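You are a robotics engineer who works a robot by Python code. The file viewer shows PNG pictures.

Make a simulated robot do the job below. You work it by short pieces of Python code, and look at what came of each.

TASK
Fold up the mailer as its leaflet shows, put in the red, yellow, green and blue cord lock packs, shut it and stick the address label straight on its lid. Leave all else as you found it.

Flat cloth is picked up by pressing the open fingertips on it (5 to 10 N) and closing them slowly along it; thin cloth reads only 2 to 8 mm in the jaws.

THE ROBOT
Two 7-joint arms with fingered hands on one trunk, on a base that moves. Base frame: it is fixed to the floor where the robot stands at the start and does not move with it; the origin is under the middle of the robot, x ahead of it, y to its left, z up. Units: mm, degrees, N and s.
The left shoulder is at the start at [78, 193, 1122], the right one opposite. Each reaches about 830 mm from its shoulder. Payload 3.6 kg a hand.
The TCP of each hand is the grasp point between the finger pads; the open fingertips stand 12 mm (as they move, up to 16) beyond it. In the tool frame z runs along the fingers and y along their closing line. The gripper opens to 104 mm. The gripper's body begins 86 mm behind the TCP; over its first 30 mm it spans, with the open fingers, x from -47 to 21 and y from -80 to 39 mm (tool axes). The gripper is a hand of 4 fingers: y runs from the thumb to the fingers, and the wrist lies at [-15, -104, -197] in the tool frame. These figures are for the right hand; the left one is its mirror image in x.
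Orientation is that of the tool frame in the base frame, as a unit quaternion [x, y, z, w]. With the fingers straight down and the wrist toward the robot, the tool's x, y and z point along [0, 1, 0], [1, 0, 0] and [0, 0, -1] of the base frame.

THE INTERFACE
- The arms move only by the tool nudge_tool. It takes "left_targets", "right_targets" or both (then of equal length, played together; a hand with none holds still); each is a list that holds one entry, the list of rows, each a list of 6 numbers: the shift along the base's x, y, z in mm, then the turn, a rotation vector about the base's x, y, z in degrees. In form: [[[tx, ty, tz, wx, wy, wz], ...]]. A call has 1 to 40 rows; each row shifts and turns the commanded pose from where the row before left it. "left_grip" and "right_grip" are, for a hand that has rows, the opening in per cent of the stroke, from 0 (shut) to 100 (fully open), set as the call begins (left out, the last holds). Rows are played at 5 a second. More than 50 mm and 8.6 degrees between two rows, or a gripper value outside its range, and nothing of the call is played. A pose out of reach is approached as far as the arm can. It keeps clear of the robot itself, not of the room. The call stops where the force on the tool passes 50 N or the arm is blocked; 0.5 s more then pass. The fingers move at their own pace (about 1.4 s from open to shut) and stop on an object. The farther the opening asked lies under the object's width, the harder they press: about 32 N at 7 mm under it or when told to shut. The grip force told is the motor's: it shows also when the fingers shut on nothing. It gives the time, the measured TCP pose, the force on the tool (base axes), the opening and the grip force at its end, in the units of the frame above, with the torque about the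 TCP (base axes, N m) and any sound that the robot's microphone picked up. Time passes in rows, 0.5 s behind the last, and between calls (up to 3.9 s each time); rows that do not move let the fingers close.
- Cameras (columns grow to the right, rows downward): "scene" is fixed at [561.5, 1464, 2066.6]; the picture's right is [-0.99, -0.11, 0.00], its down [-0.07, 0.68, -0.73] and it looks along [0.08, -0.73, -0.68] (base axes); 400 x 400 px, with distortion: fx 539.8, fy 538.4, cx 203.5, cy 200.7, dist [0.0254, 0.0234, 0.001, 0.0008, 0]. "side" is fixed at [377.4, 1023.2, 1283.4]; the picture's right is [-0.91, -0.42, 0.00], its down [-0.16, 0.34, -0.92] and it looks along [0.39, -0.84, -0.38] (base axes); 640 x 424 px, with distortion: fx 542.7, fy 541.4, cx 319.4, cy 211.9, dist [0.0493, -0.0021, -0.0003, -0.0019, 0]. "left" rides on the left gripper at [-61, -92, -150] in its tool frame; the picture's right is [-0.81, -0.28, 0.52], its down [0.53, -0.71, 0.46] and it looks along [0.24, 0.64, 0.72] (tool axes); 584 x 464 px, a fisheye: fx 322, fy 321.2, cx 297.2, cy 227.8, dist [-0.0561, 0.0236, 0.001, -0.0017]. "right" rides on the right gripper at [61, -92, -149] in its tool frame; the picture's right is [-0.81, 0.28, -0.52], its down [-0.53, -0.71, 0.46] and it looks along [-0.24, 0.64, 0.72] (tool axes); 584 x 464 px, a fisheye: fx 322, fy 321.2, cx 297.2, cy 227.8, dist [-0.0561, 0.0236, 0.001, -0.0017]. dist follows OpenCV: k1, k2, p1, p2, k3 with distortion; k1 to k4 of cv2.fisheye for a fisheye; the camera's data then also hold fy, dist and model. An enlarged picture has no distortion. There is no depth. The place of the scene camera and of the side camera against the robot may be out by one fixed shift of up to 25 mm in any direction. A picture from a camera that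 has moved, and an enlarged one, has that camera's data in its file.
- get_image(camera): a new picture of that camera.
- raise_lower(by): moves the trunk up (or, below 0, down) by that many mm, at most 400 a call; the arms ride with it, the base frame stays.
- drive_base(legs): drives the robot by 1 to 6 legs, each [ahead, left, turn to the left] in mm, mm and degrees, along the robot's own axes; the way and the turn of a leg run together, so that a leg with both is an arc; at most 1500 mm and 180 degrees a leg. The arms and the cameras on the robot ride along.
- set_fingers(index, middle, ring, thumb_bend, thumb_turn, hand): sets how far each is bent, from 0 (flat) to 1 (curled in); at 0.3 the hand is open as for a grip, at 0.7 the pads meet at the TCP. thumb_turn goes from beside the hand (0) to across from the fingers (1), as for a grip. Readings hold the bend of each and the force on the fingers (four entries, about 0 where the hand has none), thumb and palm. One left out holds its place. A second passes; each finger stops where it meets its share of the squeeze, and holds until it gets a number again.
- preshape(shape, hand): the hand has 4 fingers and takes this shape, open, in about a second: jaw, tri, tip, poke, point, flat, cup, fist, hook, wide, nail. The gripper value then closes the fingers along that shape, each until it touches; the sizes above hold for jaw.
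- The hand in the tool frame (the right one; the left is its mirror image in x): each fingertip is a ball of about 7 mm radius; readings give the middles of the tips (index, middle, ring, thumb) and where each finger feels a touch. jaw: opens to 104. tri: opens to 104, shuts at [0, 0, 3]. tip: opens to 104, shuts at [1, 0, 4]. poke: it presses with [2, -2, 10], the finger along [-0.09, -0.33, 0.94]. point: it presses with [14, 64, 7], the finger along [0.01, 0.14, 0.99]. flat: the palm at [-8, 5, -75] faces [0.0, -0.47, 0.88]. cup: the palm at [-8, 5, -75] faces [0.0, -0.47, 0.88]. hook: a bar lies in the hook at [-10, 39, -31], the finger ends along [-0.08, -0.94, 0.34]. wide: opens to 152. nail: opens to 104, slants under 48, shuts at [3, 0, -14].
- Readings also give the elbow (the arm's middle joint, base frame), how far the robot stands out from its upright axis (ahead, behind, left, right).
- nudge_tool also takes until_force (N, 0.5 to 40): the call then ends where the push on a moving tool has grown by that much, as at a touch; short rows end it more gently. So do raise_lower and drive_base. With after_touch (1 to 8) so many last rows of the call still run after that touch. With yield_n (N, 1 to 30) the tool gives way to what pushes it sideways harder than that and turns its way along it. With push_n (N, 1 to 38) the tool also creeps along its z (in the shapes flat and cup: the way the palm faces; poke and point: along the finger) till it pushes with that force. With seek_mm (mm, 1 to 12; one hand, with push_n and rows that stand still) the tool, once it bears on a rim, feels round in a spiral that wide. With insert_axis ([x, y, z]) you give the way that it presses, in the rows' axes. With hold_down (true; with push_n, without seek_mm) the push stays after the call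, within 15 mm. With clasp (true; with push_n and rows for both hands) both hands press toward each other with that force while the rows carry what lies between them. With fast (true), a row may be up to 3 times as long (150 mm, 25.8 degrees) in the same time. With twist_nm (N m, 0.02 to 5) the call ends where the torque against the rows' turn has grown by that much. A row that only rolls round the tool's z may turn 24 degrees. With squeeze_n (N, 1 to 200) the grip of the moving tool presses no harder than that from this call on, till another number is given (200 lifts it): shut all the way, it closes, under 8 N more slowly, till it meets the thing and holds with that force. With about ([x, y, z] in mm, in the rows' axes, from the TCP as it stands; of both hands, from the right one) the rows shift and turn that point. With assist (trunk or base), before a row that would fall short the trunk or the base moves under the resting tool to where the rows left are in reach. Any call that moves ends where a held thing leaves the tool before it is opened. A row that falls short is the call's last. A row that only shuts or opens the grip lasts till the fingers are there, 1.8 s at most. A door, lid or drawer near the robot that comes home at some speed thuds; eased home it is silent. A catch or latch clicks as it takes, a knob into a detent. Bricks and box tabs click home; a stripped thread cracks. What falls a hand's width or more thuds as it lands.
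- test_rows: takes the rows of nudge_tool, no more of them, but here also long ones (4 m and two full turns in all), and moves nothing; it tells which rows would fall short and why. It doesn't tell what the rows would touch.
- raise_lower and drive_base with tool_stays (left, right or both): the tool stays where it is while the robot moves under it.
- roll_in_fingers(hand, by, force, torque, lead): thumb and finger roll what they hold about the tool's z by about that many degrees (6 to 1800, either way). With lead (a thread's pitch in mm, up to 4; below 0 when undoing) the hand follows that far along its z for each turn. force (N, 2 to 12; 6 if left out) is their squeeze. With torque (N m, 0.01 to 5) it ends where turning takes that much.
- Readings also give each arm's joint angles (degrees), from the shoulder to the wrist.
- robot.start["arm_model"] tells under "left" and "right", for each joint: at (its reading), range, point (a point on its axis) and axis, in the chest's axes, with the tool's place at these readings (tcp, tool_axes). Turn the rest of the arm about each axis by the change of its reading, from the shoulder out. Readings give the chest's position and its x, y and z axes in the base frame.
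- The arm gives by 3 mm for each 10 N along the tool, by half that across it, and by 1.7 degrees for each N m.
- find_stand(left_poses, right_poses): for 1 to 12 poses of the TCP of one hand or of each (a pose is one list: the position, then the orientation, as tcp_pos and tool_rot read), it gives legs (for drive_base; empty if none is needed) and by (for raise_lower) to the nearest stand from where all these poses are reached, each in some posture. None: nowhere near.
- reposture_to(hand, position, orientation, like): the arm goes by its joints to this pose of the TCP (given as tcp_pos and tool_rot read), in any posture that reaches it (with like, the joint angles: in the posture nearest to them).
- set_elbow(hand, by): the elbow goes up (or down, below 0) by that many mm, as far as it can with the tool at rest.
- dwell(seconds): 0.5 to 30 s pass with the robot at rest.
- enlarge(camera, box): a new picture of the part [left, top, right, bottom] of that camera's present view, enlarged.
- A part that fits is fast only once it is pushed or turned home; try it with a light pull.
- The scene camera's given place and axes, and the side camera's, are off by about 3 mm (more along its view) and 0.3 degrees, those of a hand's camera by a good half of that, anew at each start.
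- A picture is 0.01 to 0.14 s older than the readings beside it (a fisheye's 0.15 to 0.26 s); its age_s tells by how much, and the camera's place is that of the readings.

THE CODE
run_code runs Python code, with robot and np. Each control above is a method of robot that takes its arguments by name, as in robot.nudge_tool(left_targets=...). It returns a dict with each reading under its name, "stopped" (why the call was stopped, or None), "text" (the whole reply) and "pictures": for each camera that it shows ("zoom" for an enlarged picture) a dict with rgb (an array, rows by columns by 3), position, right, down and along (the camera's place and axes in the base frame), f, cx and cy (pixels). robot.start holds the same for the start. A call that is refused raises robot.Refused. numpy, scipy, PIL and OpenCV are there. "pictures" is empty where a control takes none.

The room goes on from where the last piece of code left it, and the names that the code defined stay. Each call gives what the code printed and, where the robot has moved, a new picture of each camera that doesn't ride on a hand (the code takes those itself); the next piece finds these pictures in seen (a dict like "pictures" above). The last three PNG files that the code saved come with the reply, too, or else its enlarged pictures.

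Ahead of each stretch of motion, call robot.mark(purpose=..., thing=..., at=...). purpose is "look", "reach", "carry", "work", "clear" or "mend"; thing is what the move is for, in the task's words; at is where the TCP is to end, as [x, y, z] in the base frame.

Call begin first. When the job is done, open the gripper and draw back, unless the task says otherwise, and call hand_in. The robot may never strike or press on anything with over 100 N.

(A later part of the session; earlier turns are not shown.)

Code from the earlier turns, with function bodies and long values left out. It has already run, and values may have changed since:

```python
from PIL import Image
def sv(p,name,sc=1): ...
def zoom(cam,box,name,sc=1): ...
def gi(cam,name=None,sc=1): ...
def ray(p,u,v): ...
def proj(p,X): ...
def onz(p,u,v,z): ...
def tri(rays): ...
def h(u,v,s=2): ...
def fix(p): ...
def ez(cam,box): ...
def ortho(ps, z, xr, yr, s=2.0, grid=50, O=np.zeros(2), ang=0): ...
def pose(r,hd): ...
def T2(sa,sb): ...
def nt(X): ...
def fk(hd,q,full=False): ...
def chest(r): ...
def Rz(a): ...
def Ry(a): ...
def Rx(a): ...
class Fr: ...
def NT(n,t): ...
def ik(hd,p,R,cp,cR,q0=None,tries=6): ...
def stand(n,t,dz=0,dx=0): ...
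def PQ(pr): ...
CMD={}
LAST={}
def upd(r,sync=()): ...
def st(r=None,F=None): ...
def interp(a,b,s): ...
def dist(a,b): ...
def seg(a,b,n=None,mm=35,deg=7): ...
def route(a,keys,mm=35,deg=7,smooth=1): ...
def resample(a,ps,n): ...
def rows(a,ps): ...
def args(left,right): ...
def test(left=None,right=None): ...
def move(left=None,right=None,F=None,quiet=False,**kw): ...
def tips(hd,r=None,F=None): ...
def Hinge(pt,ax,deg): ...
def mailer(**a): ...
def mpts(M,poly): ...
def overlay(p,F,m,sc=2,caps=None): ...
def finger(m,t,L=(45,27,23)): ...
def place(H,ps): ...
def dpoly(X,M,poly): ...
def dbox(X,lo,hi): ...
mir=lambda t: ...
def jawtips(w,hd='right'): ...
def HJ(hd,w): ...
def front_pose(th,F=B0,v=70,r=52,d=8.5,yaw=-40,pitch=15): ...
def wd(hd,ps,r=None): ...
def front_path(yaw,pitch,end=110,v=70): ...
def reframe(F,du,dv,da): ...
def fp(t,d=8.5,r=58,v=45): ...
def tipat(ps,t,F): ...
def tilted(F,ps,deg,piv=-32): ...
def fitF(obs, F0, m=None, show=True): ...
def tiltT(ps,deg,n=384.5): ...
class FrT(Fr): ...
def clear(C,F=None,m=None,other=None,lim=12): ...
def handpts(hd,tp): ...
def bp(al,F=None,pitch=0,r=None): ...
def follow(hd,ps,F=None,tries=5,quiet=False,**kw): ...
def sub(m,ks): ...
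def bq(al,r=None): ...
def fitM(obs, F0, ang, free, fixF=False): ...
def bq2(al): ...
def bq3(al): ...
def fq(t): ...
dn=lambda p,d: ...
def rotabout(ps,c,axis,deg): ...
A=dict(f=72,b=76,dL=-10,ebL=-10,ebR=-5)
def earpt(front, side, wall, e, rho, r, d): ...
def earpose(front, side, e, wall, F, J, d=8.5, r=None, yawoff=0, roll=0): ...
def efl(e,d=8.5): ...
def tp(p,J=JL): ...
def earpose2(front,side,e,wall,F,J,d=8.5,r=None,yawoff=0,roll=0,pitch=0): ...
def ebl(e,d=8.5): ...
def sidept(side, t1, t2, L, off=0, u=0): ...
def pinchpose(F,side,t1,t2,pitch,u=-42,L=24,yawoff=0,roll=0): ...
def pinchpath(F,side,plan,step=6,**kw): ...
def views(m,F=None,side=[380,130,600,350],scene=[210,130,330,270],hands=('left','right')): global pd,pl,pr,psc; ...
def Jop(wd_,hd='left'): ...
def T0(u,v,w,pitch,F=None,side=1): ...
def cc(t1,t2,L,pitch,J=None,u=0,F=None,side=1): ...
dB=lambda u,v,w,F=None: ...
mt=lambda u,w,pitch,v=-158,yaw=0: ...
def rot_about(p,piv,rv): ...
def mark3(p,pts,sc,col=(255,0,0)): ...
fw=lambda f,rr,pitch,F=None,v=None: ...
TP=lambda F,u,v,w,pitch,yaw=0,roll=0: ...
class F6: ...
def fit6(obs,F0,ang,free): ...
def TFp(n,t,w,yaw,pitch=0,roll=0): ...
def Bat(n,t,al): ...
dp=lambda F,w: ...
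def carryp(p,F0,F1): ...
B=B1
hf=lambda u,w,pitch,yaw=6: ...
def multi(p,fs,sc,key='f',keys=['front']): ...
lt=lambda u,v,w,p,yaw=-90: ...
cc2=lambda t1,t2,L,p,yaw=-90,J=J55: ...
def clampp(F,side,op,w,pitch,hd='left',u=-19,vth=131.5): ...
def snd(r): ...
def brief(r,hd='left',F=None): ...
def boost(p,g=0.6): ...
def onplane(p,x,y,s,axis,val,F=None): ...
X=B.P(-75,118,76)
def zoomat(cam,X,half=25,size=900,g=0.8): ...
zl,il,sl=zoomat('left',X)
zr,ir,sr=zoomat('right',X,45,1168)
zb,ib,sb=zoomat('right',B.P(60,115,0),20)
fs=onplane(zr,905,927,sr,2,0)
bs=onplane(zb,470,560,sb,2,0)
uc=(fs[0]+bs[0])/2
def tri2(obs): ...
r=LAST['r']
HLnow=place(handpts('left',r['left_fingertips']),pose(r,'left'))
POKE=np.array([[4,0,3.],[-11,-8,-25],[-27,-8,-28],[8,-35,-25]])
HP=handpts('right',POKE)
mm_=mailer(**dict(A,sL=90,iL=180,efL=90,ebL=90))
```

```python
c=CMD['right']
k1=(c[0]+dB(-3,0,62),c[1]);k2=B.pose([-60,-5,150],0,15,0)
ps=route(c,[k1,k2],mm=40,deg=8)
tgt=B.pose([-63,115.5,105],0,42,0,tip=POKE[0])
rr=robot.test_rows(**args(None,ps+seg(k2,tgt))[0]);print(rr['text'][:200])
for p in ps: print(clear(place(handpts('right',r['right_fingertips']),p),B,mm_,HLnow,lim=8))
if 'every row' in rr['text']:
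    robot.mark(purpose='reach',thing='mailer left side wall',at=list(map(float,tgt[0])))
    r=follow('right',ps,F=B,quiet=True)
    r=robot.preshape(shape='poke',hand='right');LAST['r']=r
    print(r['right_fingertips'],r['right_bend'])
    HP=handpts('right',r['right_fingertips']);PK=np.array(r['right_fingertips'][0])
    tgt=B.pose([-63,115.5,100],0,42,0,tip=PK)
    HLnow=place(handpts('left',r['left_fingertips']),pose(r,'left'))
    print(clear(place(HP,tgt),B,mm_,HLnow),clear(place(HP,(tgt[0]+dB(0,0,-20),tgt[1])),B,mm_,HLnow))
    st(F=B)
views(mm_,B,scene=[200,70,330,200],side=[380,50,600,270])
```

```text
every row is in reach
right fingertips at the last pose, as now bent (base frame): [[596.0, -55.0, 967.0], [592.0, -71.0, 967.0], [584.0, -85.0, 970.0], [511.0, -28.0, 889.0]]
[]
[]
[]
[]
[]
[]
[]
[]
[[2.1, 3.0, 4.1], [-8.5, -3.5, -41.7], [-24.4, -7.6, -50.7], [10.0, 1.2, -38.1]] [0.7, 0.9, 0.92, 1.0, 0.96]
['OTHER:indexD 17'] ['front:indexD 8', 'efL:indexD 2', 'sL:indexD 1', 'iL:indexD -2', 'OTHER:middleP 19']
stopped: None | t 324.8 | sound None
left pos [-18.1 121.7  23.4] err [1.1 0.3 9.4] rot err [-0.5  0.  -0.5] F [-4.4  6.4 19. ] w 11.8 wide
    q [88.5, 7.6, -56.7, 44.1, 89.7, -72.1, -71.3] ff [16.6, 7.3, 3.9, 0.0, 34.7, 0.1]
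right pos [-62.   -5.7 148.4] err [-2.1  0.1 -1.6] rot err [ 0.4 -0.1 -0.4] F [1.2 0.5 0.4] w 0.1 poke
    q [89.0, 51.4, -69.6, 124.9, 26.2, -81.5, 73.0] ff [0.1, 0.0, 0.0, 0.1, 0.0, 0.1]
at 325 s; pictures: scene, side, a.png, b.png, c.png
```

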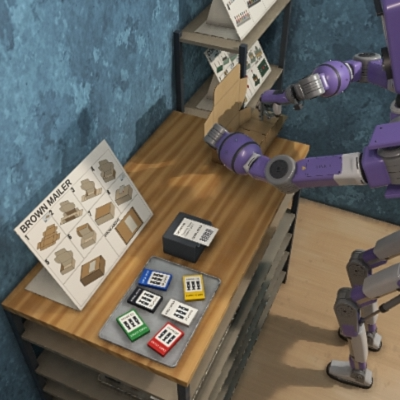

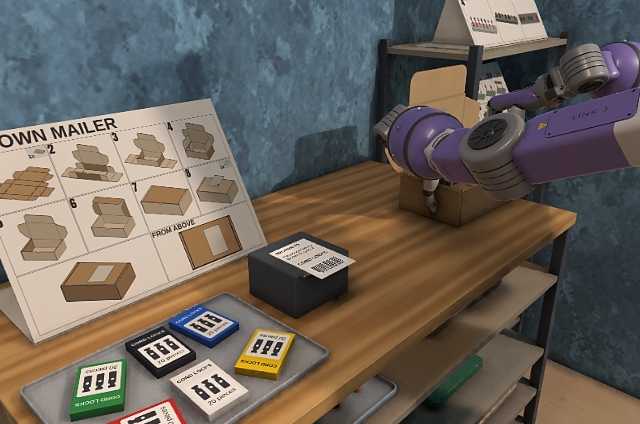

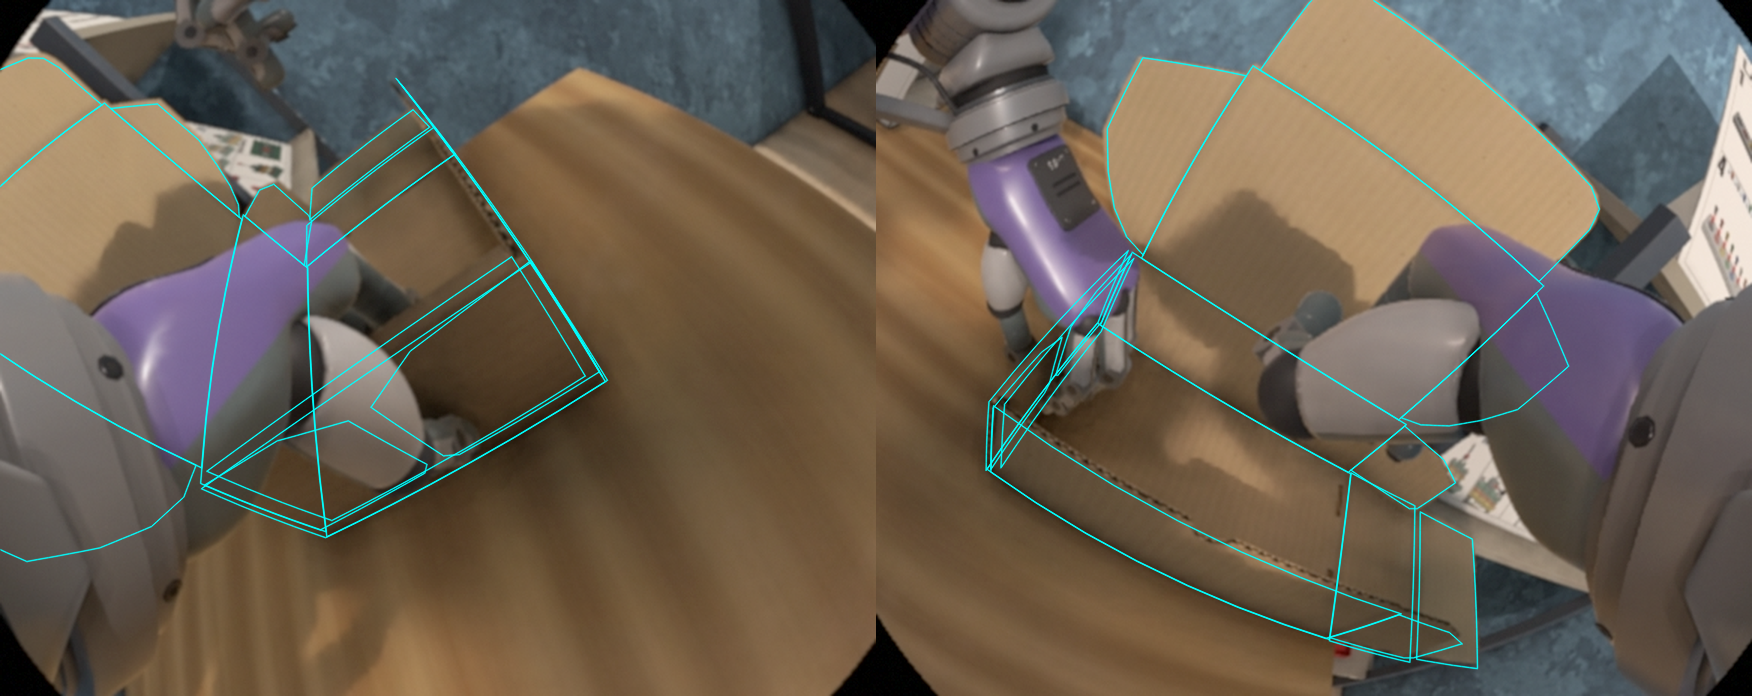

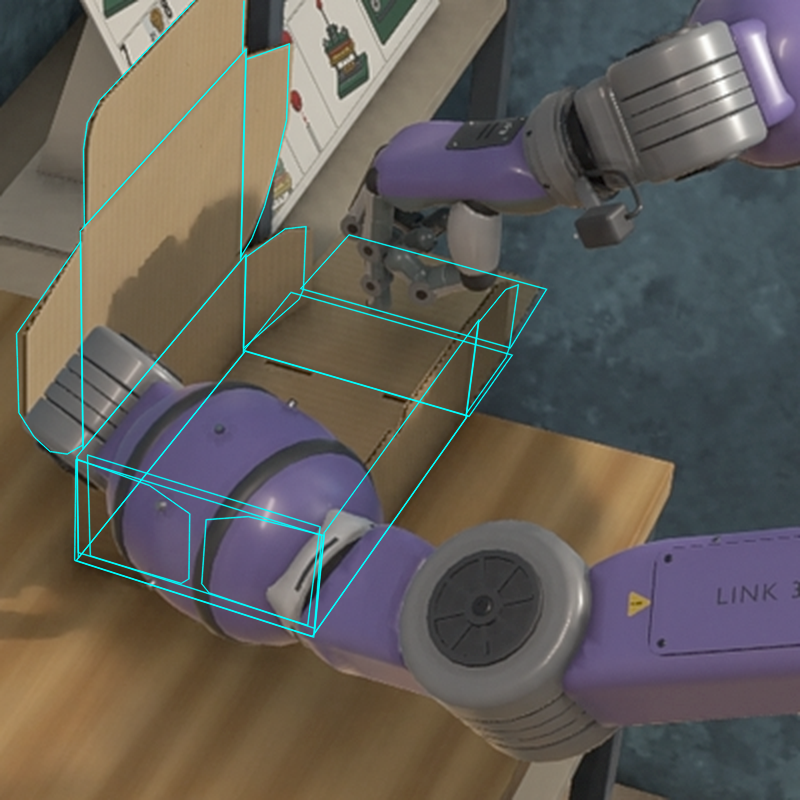

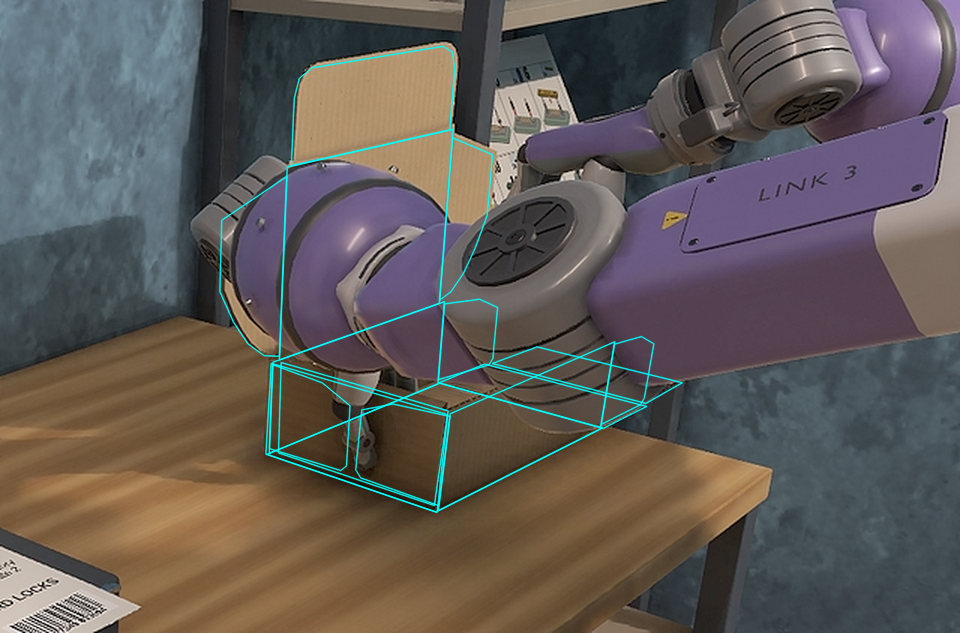

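```python
tgt=B.pose([-62,115.5,94],0,38,0,tip=PK)
k=(tgt[0]+dB(-8,-12,22),tgt[1])
ps=route(CMD['right'],[k,(tgt[0],tgt[1],15)],mm=35,deg=7)
rr=robot.test_rows(**args(None,ps+[(tgt[0]+dB(0,0,-20),tgt[1])])[0]);print(rr['text'][:300],wd('right',ps))
for p in ps: print(clear(place(HP,p),B,mm_,HLnow,lim=8))
if 'every row' in rr['text']:
    r=follow('right',ps,F=B);print(tips('right',F=B))
    zl,il,sl=zoomat('left',B.P(-62,116,82),50);il.save('a.png')
    zr,ir,sr=zoomat('right',B.P(-62,116,82),70);ir.save('b.png')
```

```text
every row is in reach
right fingertips at the last pose, as now bent (base frame): [[556.0, -42.0, 897.0], [522.0, -40.0, 929.0], [508.0, -52.0, 934.0], [533.0, -25.0, 928.0]] [324, 322, 328, 339, 351, 362]
[]
[]
['OTHER:indexD 28']
['OTHER:indexD 19']
['OTHER:indexD 17']
['OTHER:indexD 18']
stopped: None | t 326.6 | sound None
left pos [-18.  121.6  23.3] err [1.2 0.2 9.3] rot err [-0.5  0.  -0.5] F [-3.4  5.9 18.8] w 11.8 wide
    q [88.4, 7.5, -56.7, 43.7, 89.7, -72.1, -71.6] ff [16.7, 7.3, 4.0, 0.0, 34.6, 0.1]
right pos [-67.7 111.8  94. ] err [-1.4 -1.2 -1.4] rot err [ 0.2 -0.1 -0.1] F [-0.2  0.6 -0.2] w 0.1 poke
    q [77.9, 30.6, -85.6, 117.6, -20.9, -88.4, 88.6] ff [0.0, 0.1, 0.1, 0.0, 0.1, 0.1]
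[[ -65.8  113.6   91.4]
 [ -98.8  102.5  129.6]
 [-108.    87.3  133. ]
 [ -95.9  117.7  124.7]]
at 327 s; pictures: scene, side, a.png, b.png
```

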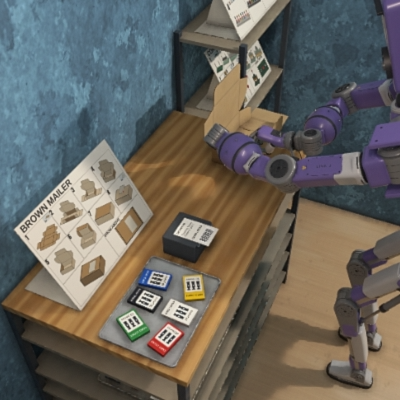

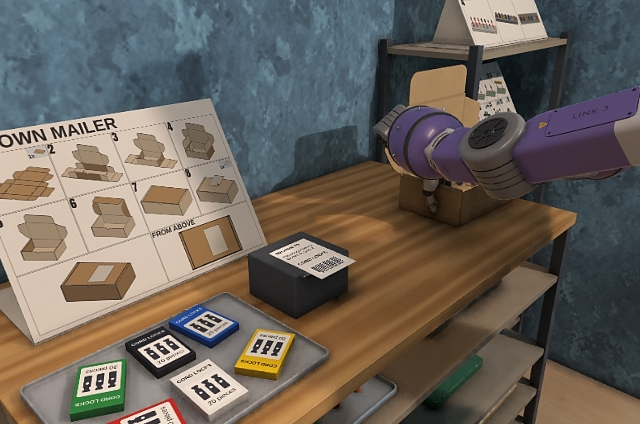

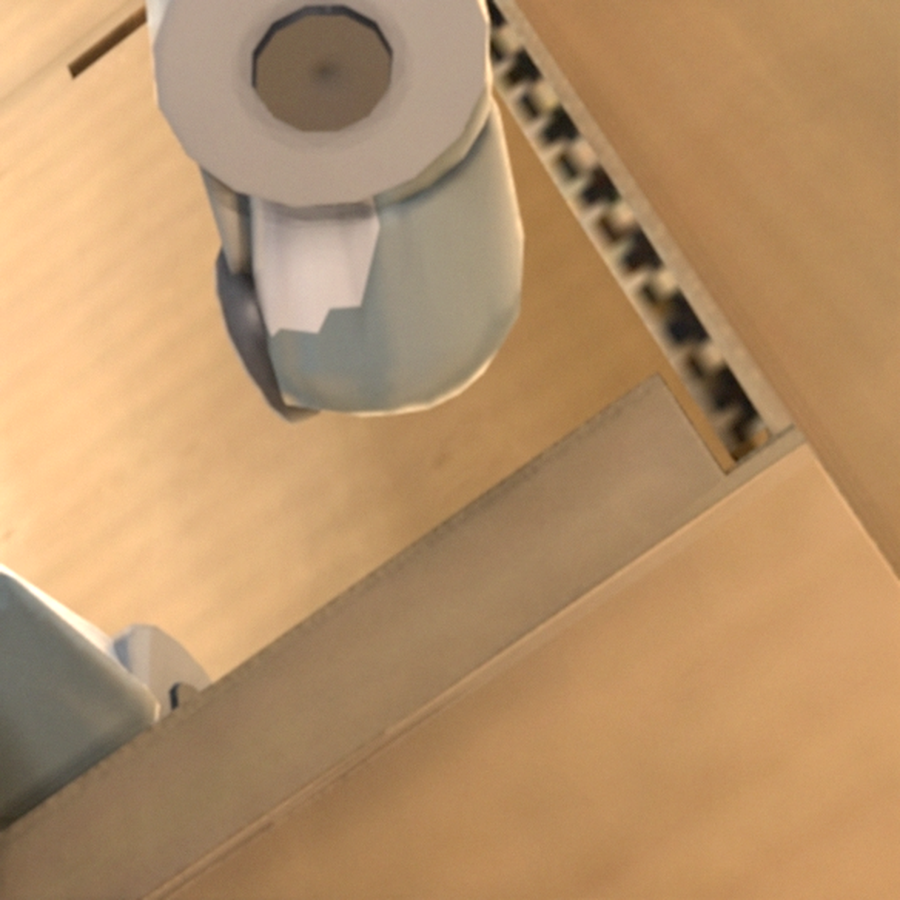

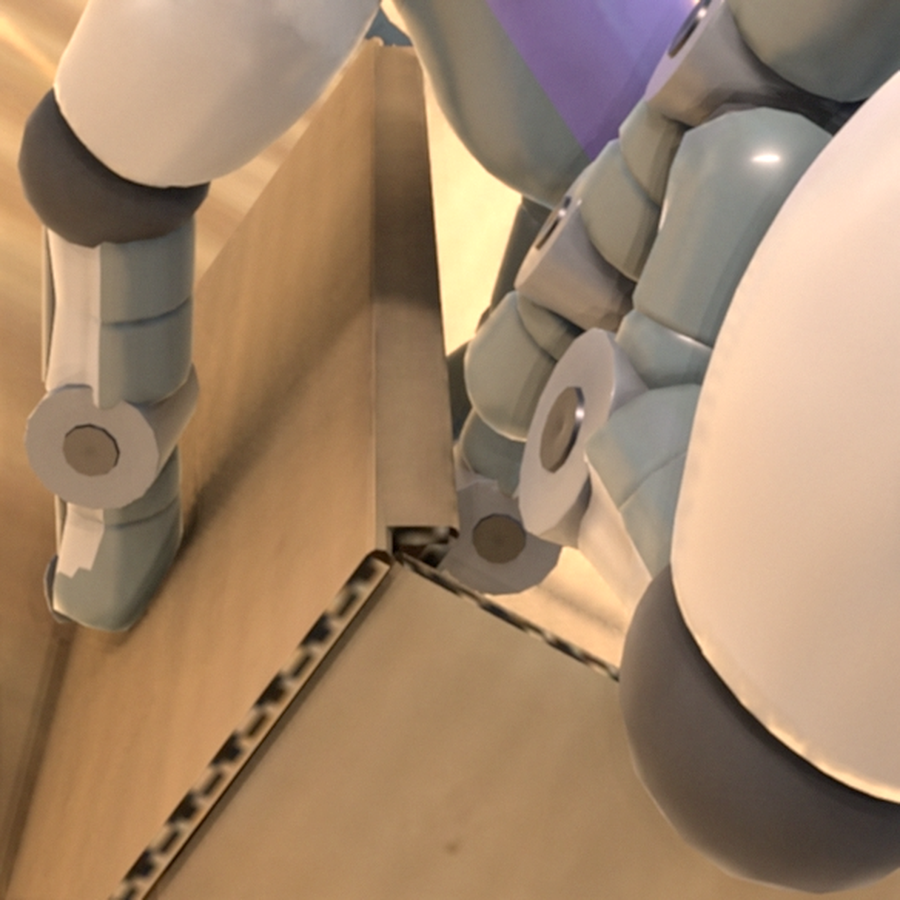

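```python
print('tip',tri2([(zl,395,305,sl),(zr,508,385,sr)]),'ridge',tri2([(zl,660,375,sl),(zr,457,527,sr)]),'outer',tri2([(zl,727,473,sl),(zr,387,527,sr)]))
print(proj(zl,tips('right')[:1])*sl,proj(zr,tips('right')[:1])*sr)
```

```text
tip [-65.2 114.6  89.4] ridge [-73.4 113.4  76.7] outer [-73.6 119.1  73.4]
[[399.4 283.5]] [[541.9 369.6]]
at 327 s; pictures: none, as the robot has not moved
```

```python
robot.mark(purpose='work',thing='mailer left side wall',at=list(map(float,CMD['right'][0]+dB(4,1.5,-12))))
c=CMD['right'];p1=(c[0]+dB(4,1.5,-4),c[1]);p2=(c[0]+dB(4,1.5,-15),c[1])
r=move(right=[p1]+seg(p1,p2,4),F=B,quiet=True);brief(r,'right');brief(r);print(r['right_touch'])
zr,ir,sr=zoomat('right',B.P(-62,116,75),60);ir.save('b.png')
```

```text
None w 0.1 F [-0.8  1.   9.6] ff [8.5, 0.0, 0.0, 0.0, 0.0, 0.0] [[-61.0, 119.0, 81.0], [-95.0, 107.0, 117.0], [-104.0, 92.0, 121.0], [-92.0, 122.0, 113.0]] []
None w 11.9 F [-2.8  5.1 18.7] ff [16.9, 7.4, 4.0, 0.0, 34.3, 0.0] [[-26.0, 107.0, 22.0], [-7.0, 107.0, 21.0], [9.0, 106.0, 24.0], [-19.0, 125.0, 21.0]] []
[[0.2, -2.3, 5.5], None, None, None]
at 328 s; pictures: scene, side, b.png
```

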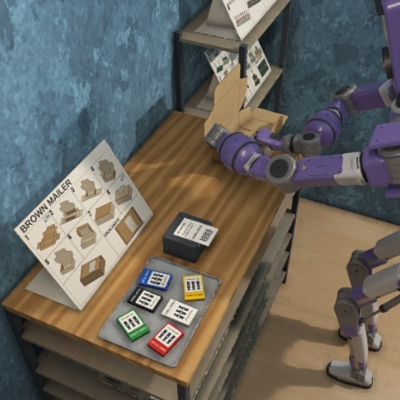

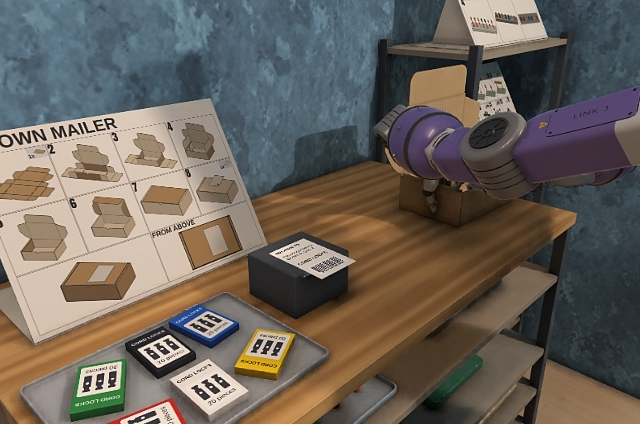

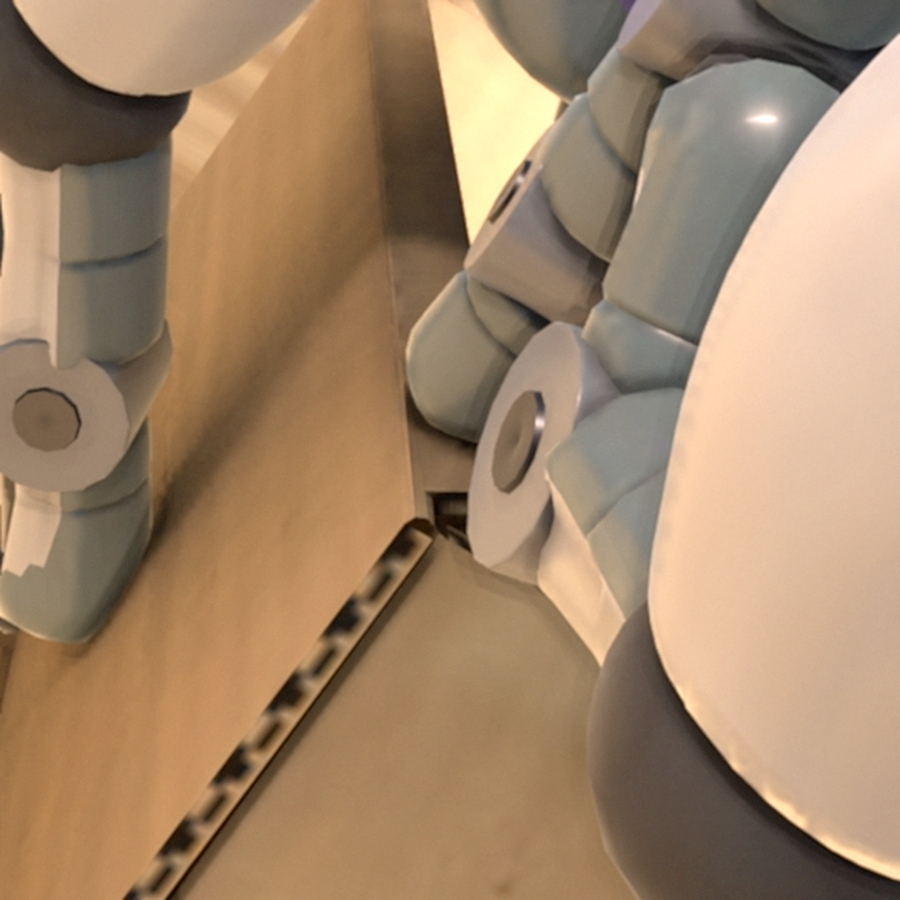

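```python
def touch(hd,r=None,F=None):
    r=r or LAST['r'];p,R=pose(r,hd);F=F or B
    return [None if t is None else F.inv(p+R.apply(t)).round(1).tolist() for t in r[hd+'_touch']]
print(touch('right'),touch('left'));st(F=B)
zl,il,sl=zoomat('left',B.P(-62,116,82),50);il.save('a.png')
```

```text
[[-62.2, 116.8, 76.4], None, None, None] [[-26.6, 111.0, 20.7], [-7.0, 111.8, 21.8], [9.0, 111.8, 25.2], [-19.6, 120.4, 21.9]]
stopped: None | t 328.1 | sound None
left pos [-18.1 121.6  23.3] err [1.1 0.2 9.3] rot err [-0.5  0.  -0.3] F [-2.8  5.1 18.7] w 11.9 wide
    q [88.4, 7.4, -56.7, 43.6, 89.7, -72.0, -71.7] ff [16.9, 7.4, 4.0, 0.0, 34.3, 0.0]
right pos [-63.9 116.5  82.1] err [-0.3  1.8  1.7] rot err [ 0.3 -0.5  0.1] F [-0.8  1.   9.6] w 0.1 poke
    q [76.7, 29.9, -85.9, 115.1, -22.7, -86.6, 89.8] ff [8.5, 0.0, 0.0, 0.0, 0.0, 0.0]
at 328 s; pictures: a.png
```

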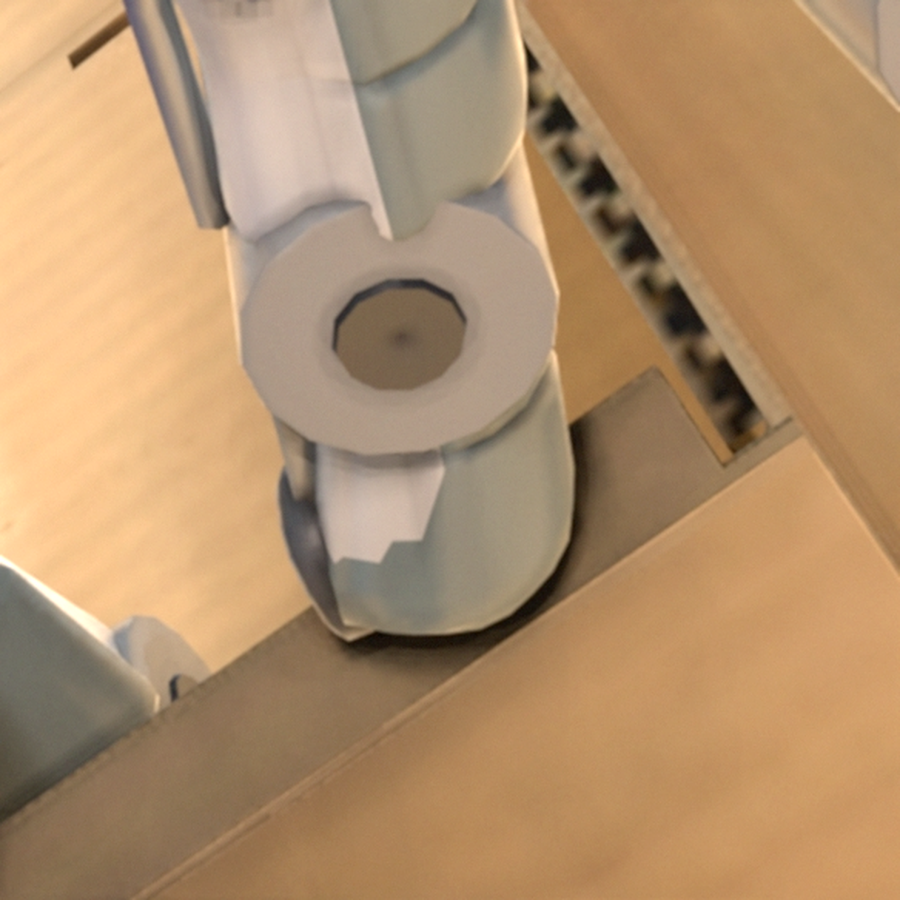

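```python
c=CMD['right'];p2=(c[0]+dB(0,-3,-7),c[1])
r=move(right=seg(c,p2,4),F=B,quiet=True);brief(r,'right');brief(r);print(touch('right'),touch('left'),r['text'][:60],r['text'][-100:])
zr,ir,sr=zoomat('right',B.P(-62,116,75),60);ir.save('b.png')
zl,il,sl=zoomat('left',B.P(-62,116,82),50);il.save('a.png')
z3=ez('side',[390,160,490,240]);boost(z3).resize((1200,int(1200*z3['rgb'].shape[0]/z3['rgb'].shape[1])),Image.LANCZOS).save('c.png')
```

```text
None w 0.1 F [-3.   4.2 18.5] ff [18.0, 0.1, 0.0, 0.1, 0.0, 0.0] [[-61.0, 118.0, 81.0], [-96.0, 106.0, 117.0], [-105.0, 91.0, 120.0], [-93.0, 121.0, 113.0]] []
None w 11.9 F [-1.1  4.8 17.6] ff [17.3, 7.5, 4.1, 0.0, 33.9, 0.0] [[-26.0, 107.0, 22.0], [-7.0, 106.0, 23.0], [9.0, 106.0, 24.0], [-19.0, 125.0, 21.0]] []
[[-59.7, 116.7, 78.4], None, None, None] [[-26.9, 111.2, 20.0], [-6.7, 111.3, 22.4], [9.1, 111.9, 25.8], [-18.8, 119.8, 22.1]] time_s: 329.2
left_tcp_pos: [600.8, -51.6, 847.0]
left_tool_ 1202.9]
chest axes: [[0.8536, -0.2845, -0.4364], [0.3157, 0.9489, -0.001], [0.4144, -0.137, 0.8997]]
at 329 s; pictures: scene, side, b.png, a.png, c.png
```

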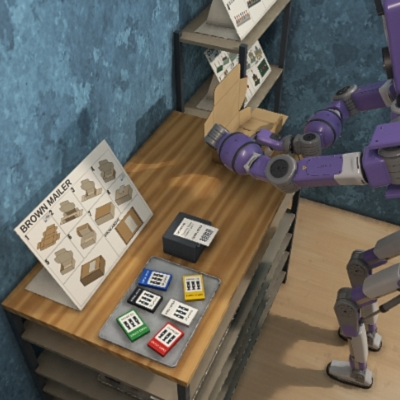

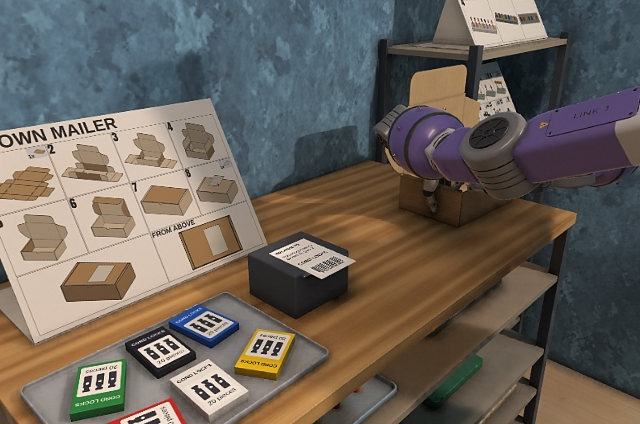

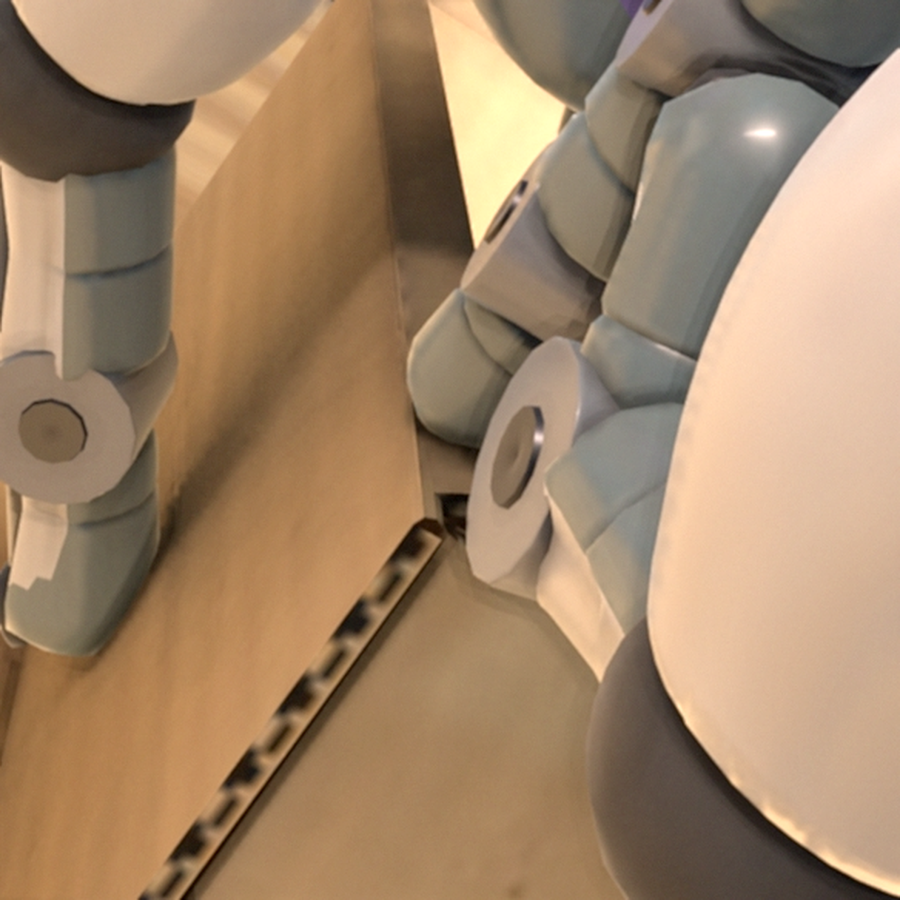

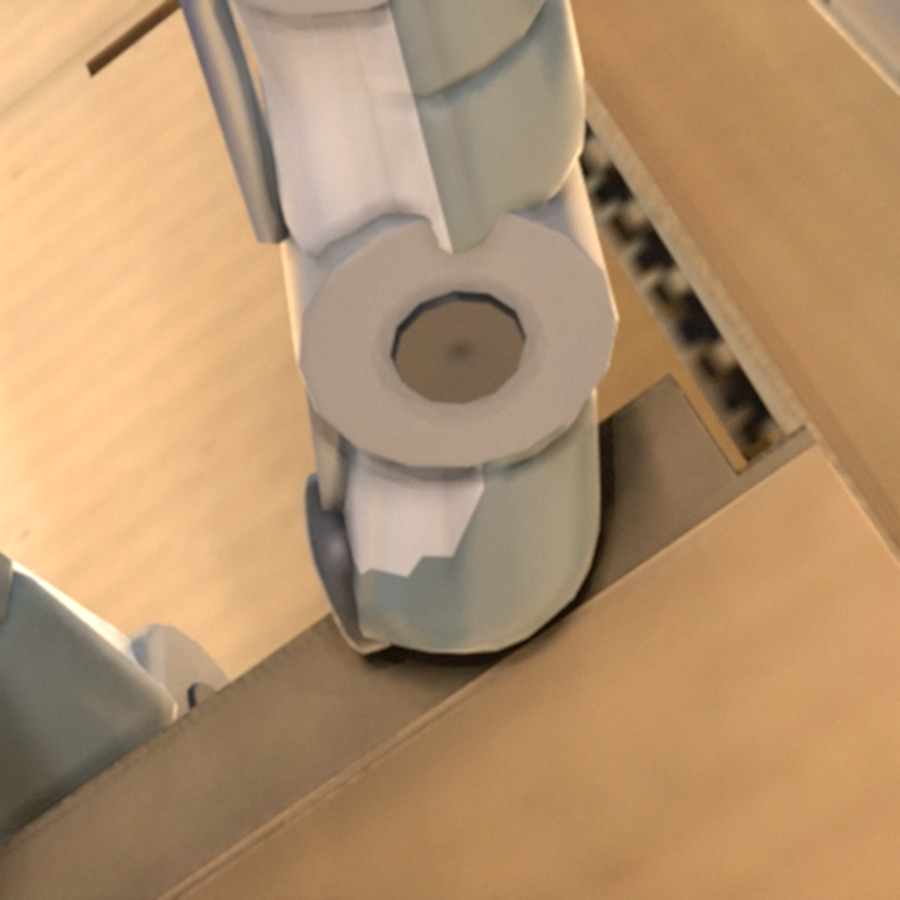

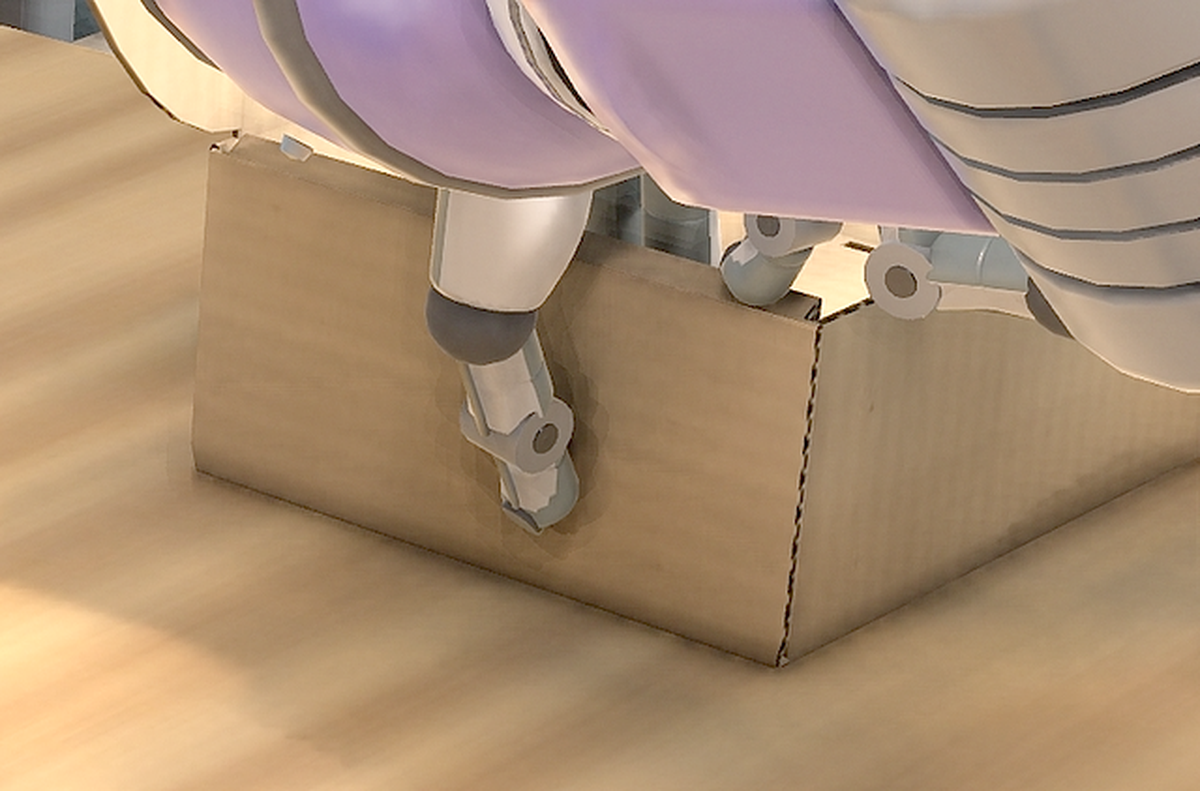

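```python
c=CMD['right'];p2=(c[0]+dB(0,-1,-8),c[1])
pl_=B.pose([-18.5,120,19],-90,4,0)
r=move(left=seg(CMD['left'],pl_,2),left_grip=0,squeeze_n=14,F=B,quiet=True);brief(r)
r=move(right=seg(c,p2,4),F=B,squeeze_n=200,quiet=True);brief(r,'right');brief(r);print(touch('right'),touch('left'),r['text'][:60],r['text'][-100:])
zr,ir,sr=zoomat('right',B.P(-62,116,75),60);ir.save('b.png')
zl,il,sl=zoomat('left',B.P(-62,116,82),50);il.save('a.png')
z3=ez('side',[390,160,490,240]);boost(z3).resize((1200,int(1200*z3['rgb'].shape[0]/z3['rgb'].shape[1])),Image.LANCZOS).save('c.png')
```

```text
None w 12.8 F [-1.9  4.2  9.7] ff [6.8, 3.1, 1.6, 0.0, 16.3, 0.0] [[-25.0, 106.0, 22.0], [-9.0, 107.0, 22.0], [9.0, 106.0, 25.0], [-20.0, 126.0, 22.0]] []
None w 0.1 F [-6.3  5.2 25.8] ff [26.0, 0.0, 0.0, 0.0, 0.0, 0.0] [[-59.0, 116.0, 80.0], [-98.0, 105.0, 113.0], [-107.0, 90.0, 116.0], [-95.0, 121.0, 109.0]] []
None w 12.8 F [0.3 4.8 8.1] ff [5.7, 1.9, 2.4, 0.0, 14.0, 0.1] [[-25.0, 106.0, 22.0], [-7.0, 106.0, 22.0], [9.0, 107.0, 26.0], [-18.0, 126.0, 22.0]] []
[[-59.2, 115.6, 75.7], None, None, None] [[-25.4, 111.7, 21.8], [-7.1, 112.5, 22.6], [9.9, 112.4, 24.7], [-17.8, 120.8, 22.8]] time_s: 331.7
left_tcp_pos: [601.1, -51.3, 847.9]
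left_tool_ 202.9]
chest axes: [[0.8536, -0.2845, -0.4363], [0.3157, 0.9489, -0.001], [0.4143, -0.1369, 0.8998]]
at 332 s; pictures: scene, side, b.png, a.png, c.png
```

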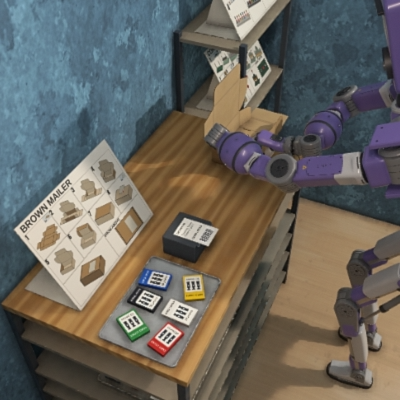

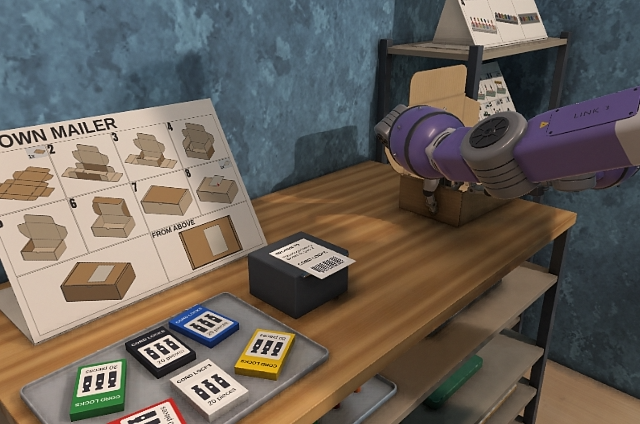

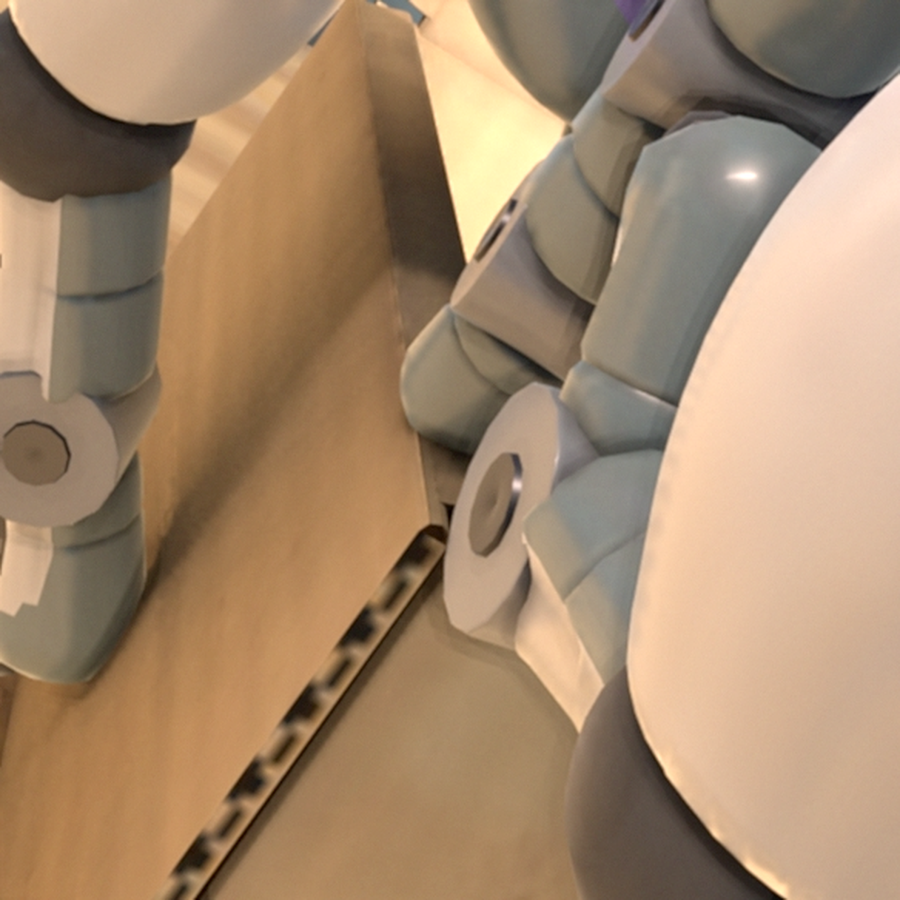

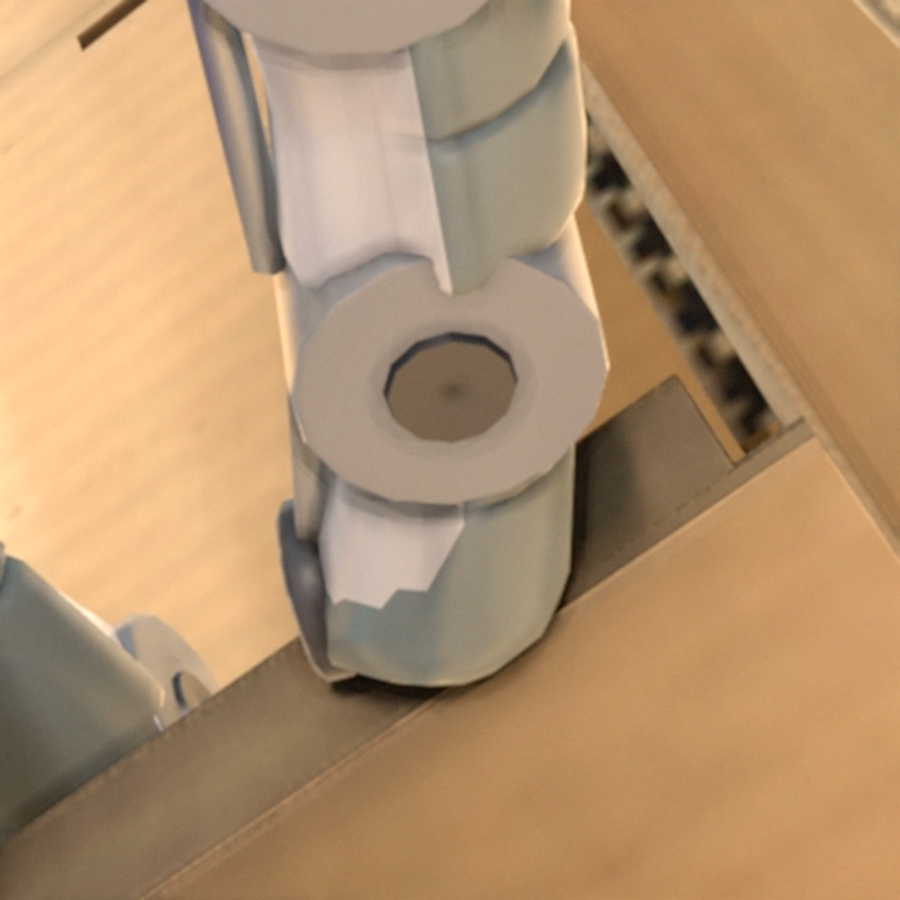

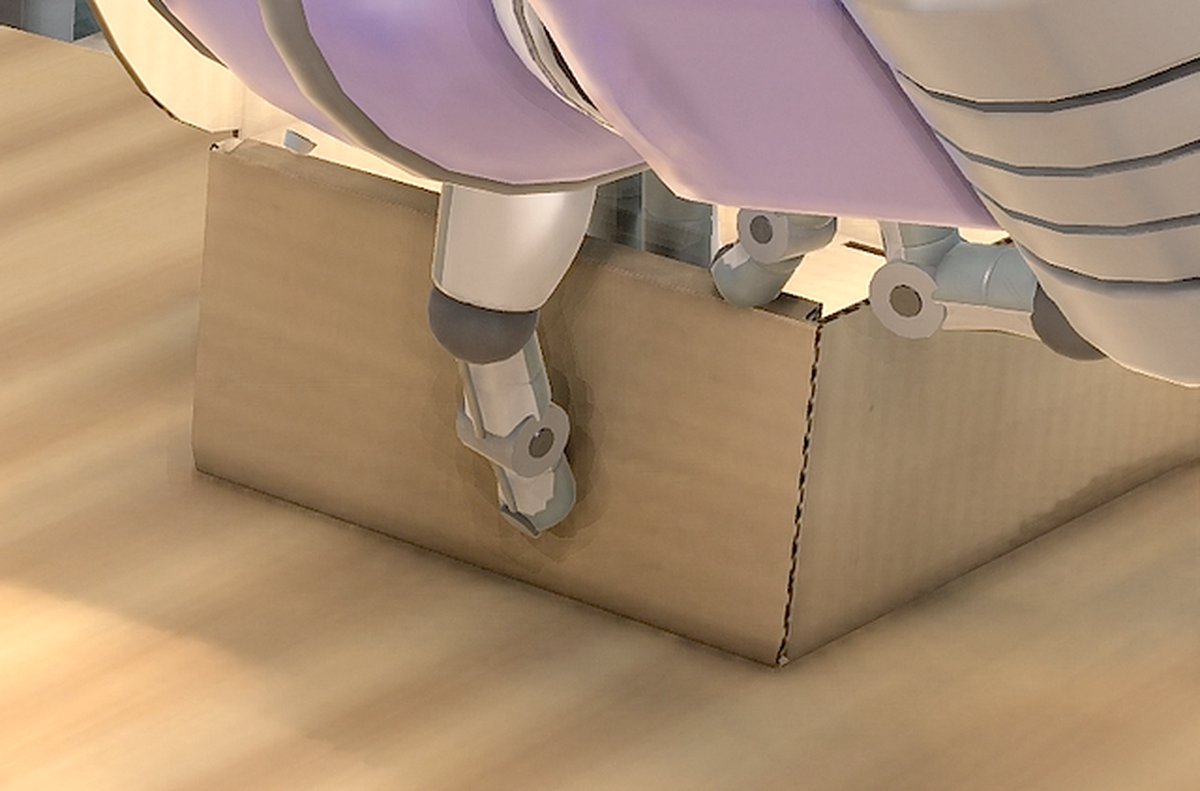

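```python
pl_=B.pose([-18.5,120,20],-90,4,0)
r=move(left=seg(CMD['left'],pl_,2),left_grip=0,squeeze_n=6,F=B,quiet=True);brief(r)
c=CMD['right'];p2=(c[0]+dB(-1,-1,-5),c[1])
r=move(right=seg(c,p2,3),F=B,quiet=True);brief(r,'right');brief(r);print(touch('right'),touch('left'),r['text'][:60],r['text'][-100:])
zr,ir,sr=zoomat('right',B.P(-62,116,75),60);ir.save('b.png')
zl,il,sl=zoomat('left',B.P(-62,116,82),50);il.save('a.png')
z3=ez('side',[390,160,490,240]);boost(z3).resize((1200,int(1200*z3['rgb'].shape[0]/z3['rgb'].shape[1])),Image.LANCZOS).save('c.png')
```

```text
None w 13.8 F [-0.2  3.3  3.3] ff [1.0, 0.7, 0.6, 0.1, 5.5, 0.1] [[-25.0, 106.0, 19.0], [-8.0, 106.0, 20.0], [8.0, 106.0, 23.0], [-19.0, 128.0, 20.0]] ['heard: click, click']
None w 0.1 F [-4.5  3.8 34.5] ff [34.5, 0.0, 0.1, 0.1, 0.1, 0.0] [[-60.0, 117.0, 79.0], [-100.0, 104.0, 113.0], [-109.0, 89.0, 116.0], [-97.0, 120.0, 108.0]] []
None w 14.1 F [1.2 1.5 2.5] ff [0.9, 0.3, 0.8, 0.0, 4.5, 0.0] [[-24.0, 106.0, 19.0], [-7.0, 106.0, 19.0], [9.0, 106.0, 22.0], [-19.0, 128.0, 19.0]] []
[[-60.1, 116.0, 75.1], None, None, None] [[-25.3, 111.2, 18.5], None, [8.6, 111.3, 20.9], [-18.2, 121.5, 18.6]] time_s: 334.0
left_tcp_pos: [600.9, -51.5, 844.5]
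left_tool_ 02.9]
chest axes: [[0.8536, -0.2845, -0.4364], [0.3158, 0.9488, -0.0008], [0.4143, -0.1372, 0.8997]]
at 334 s; pictures: scene, side, b.png, a.png, c.png
```

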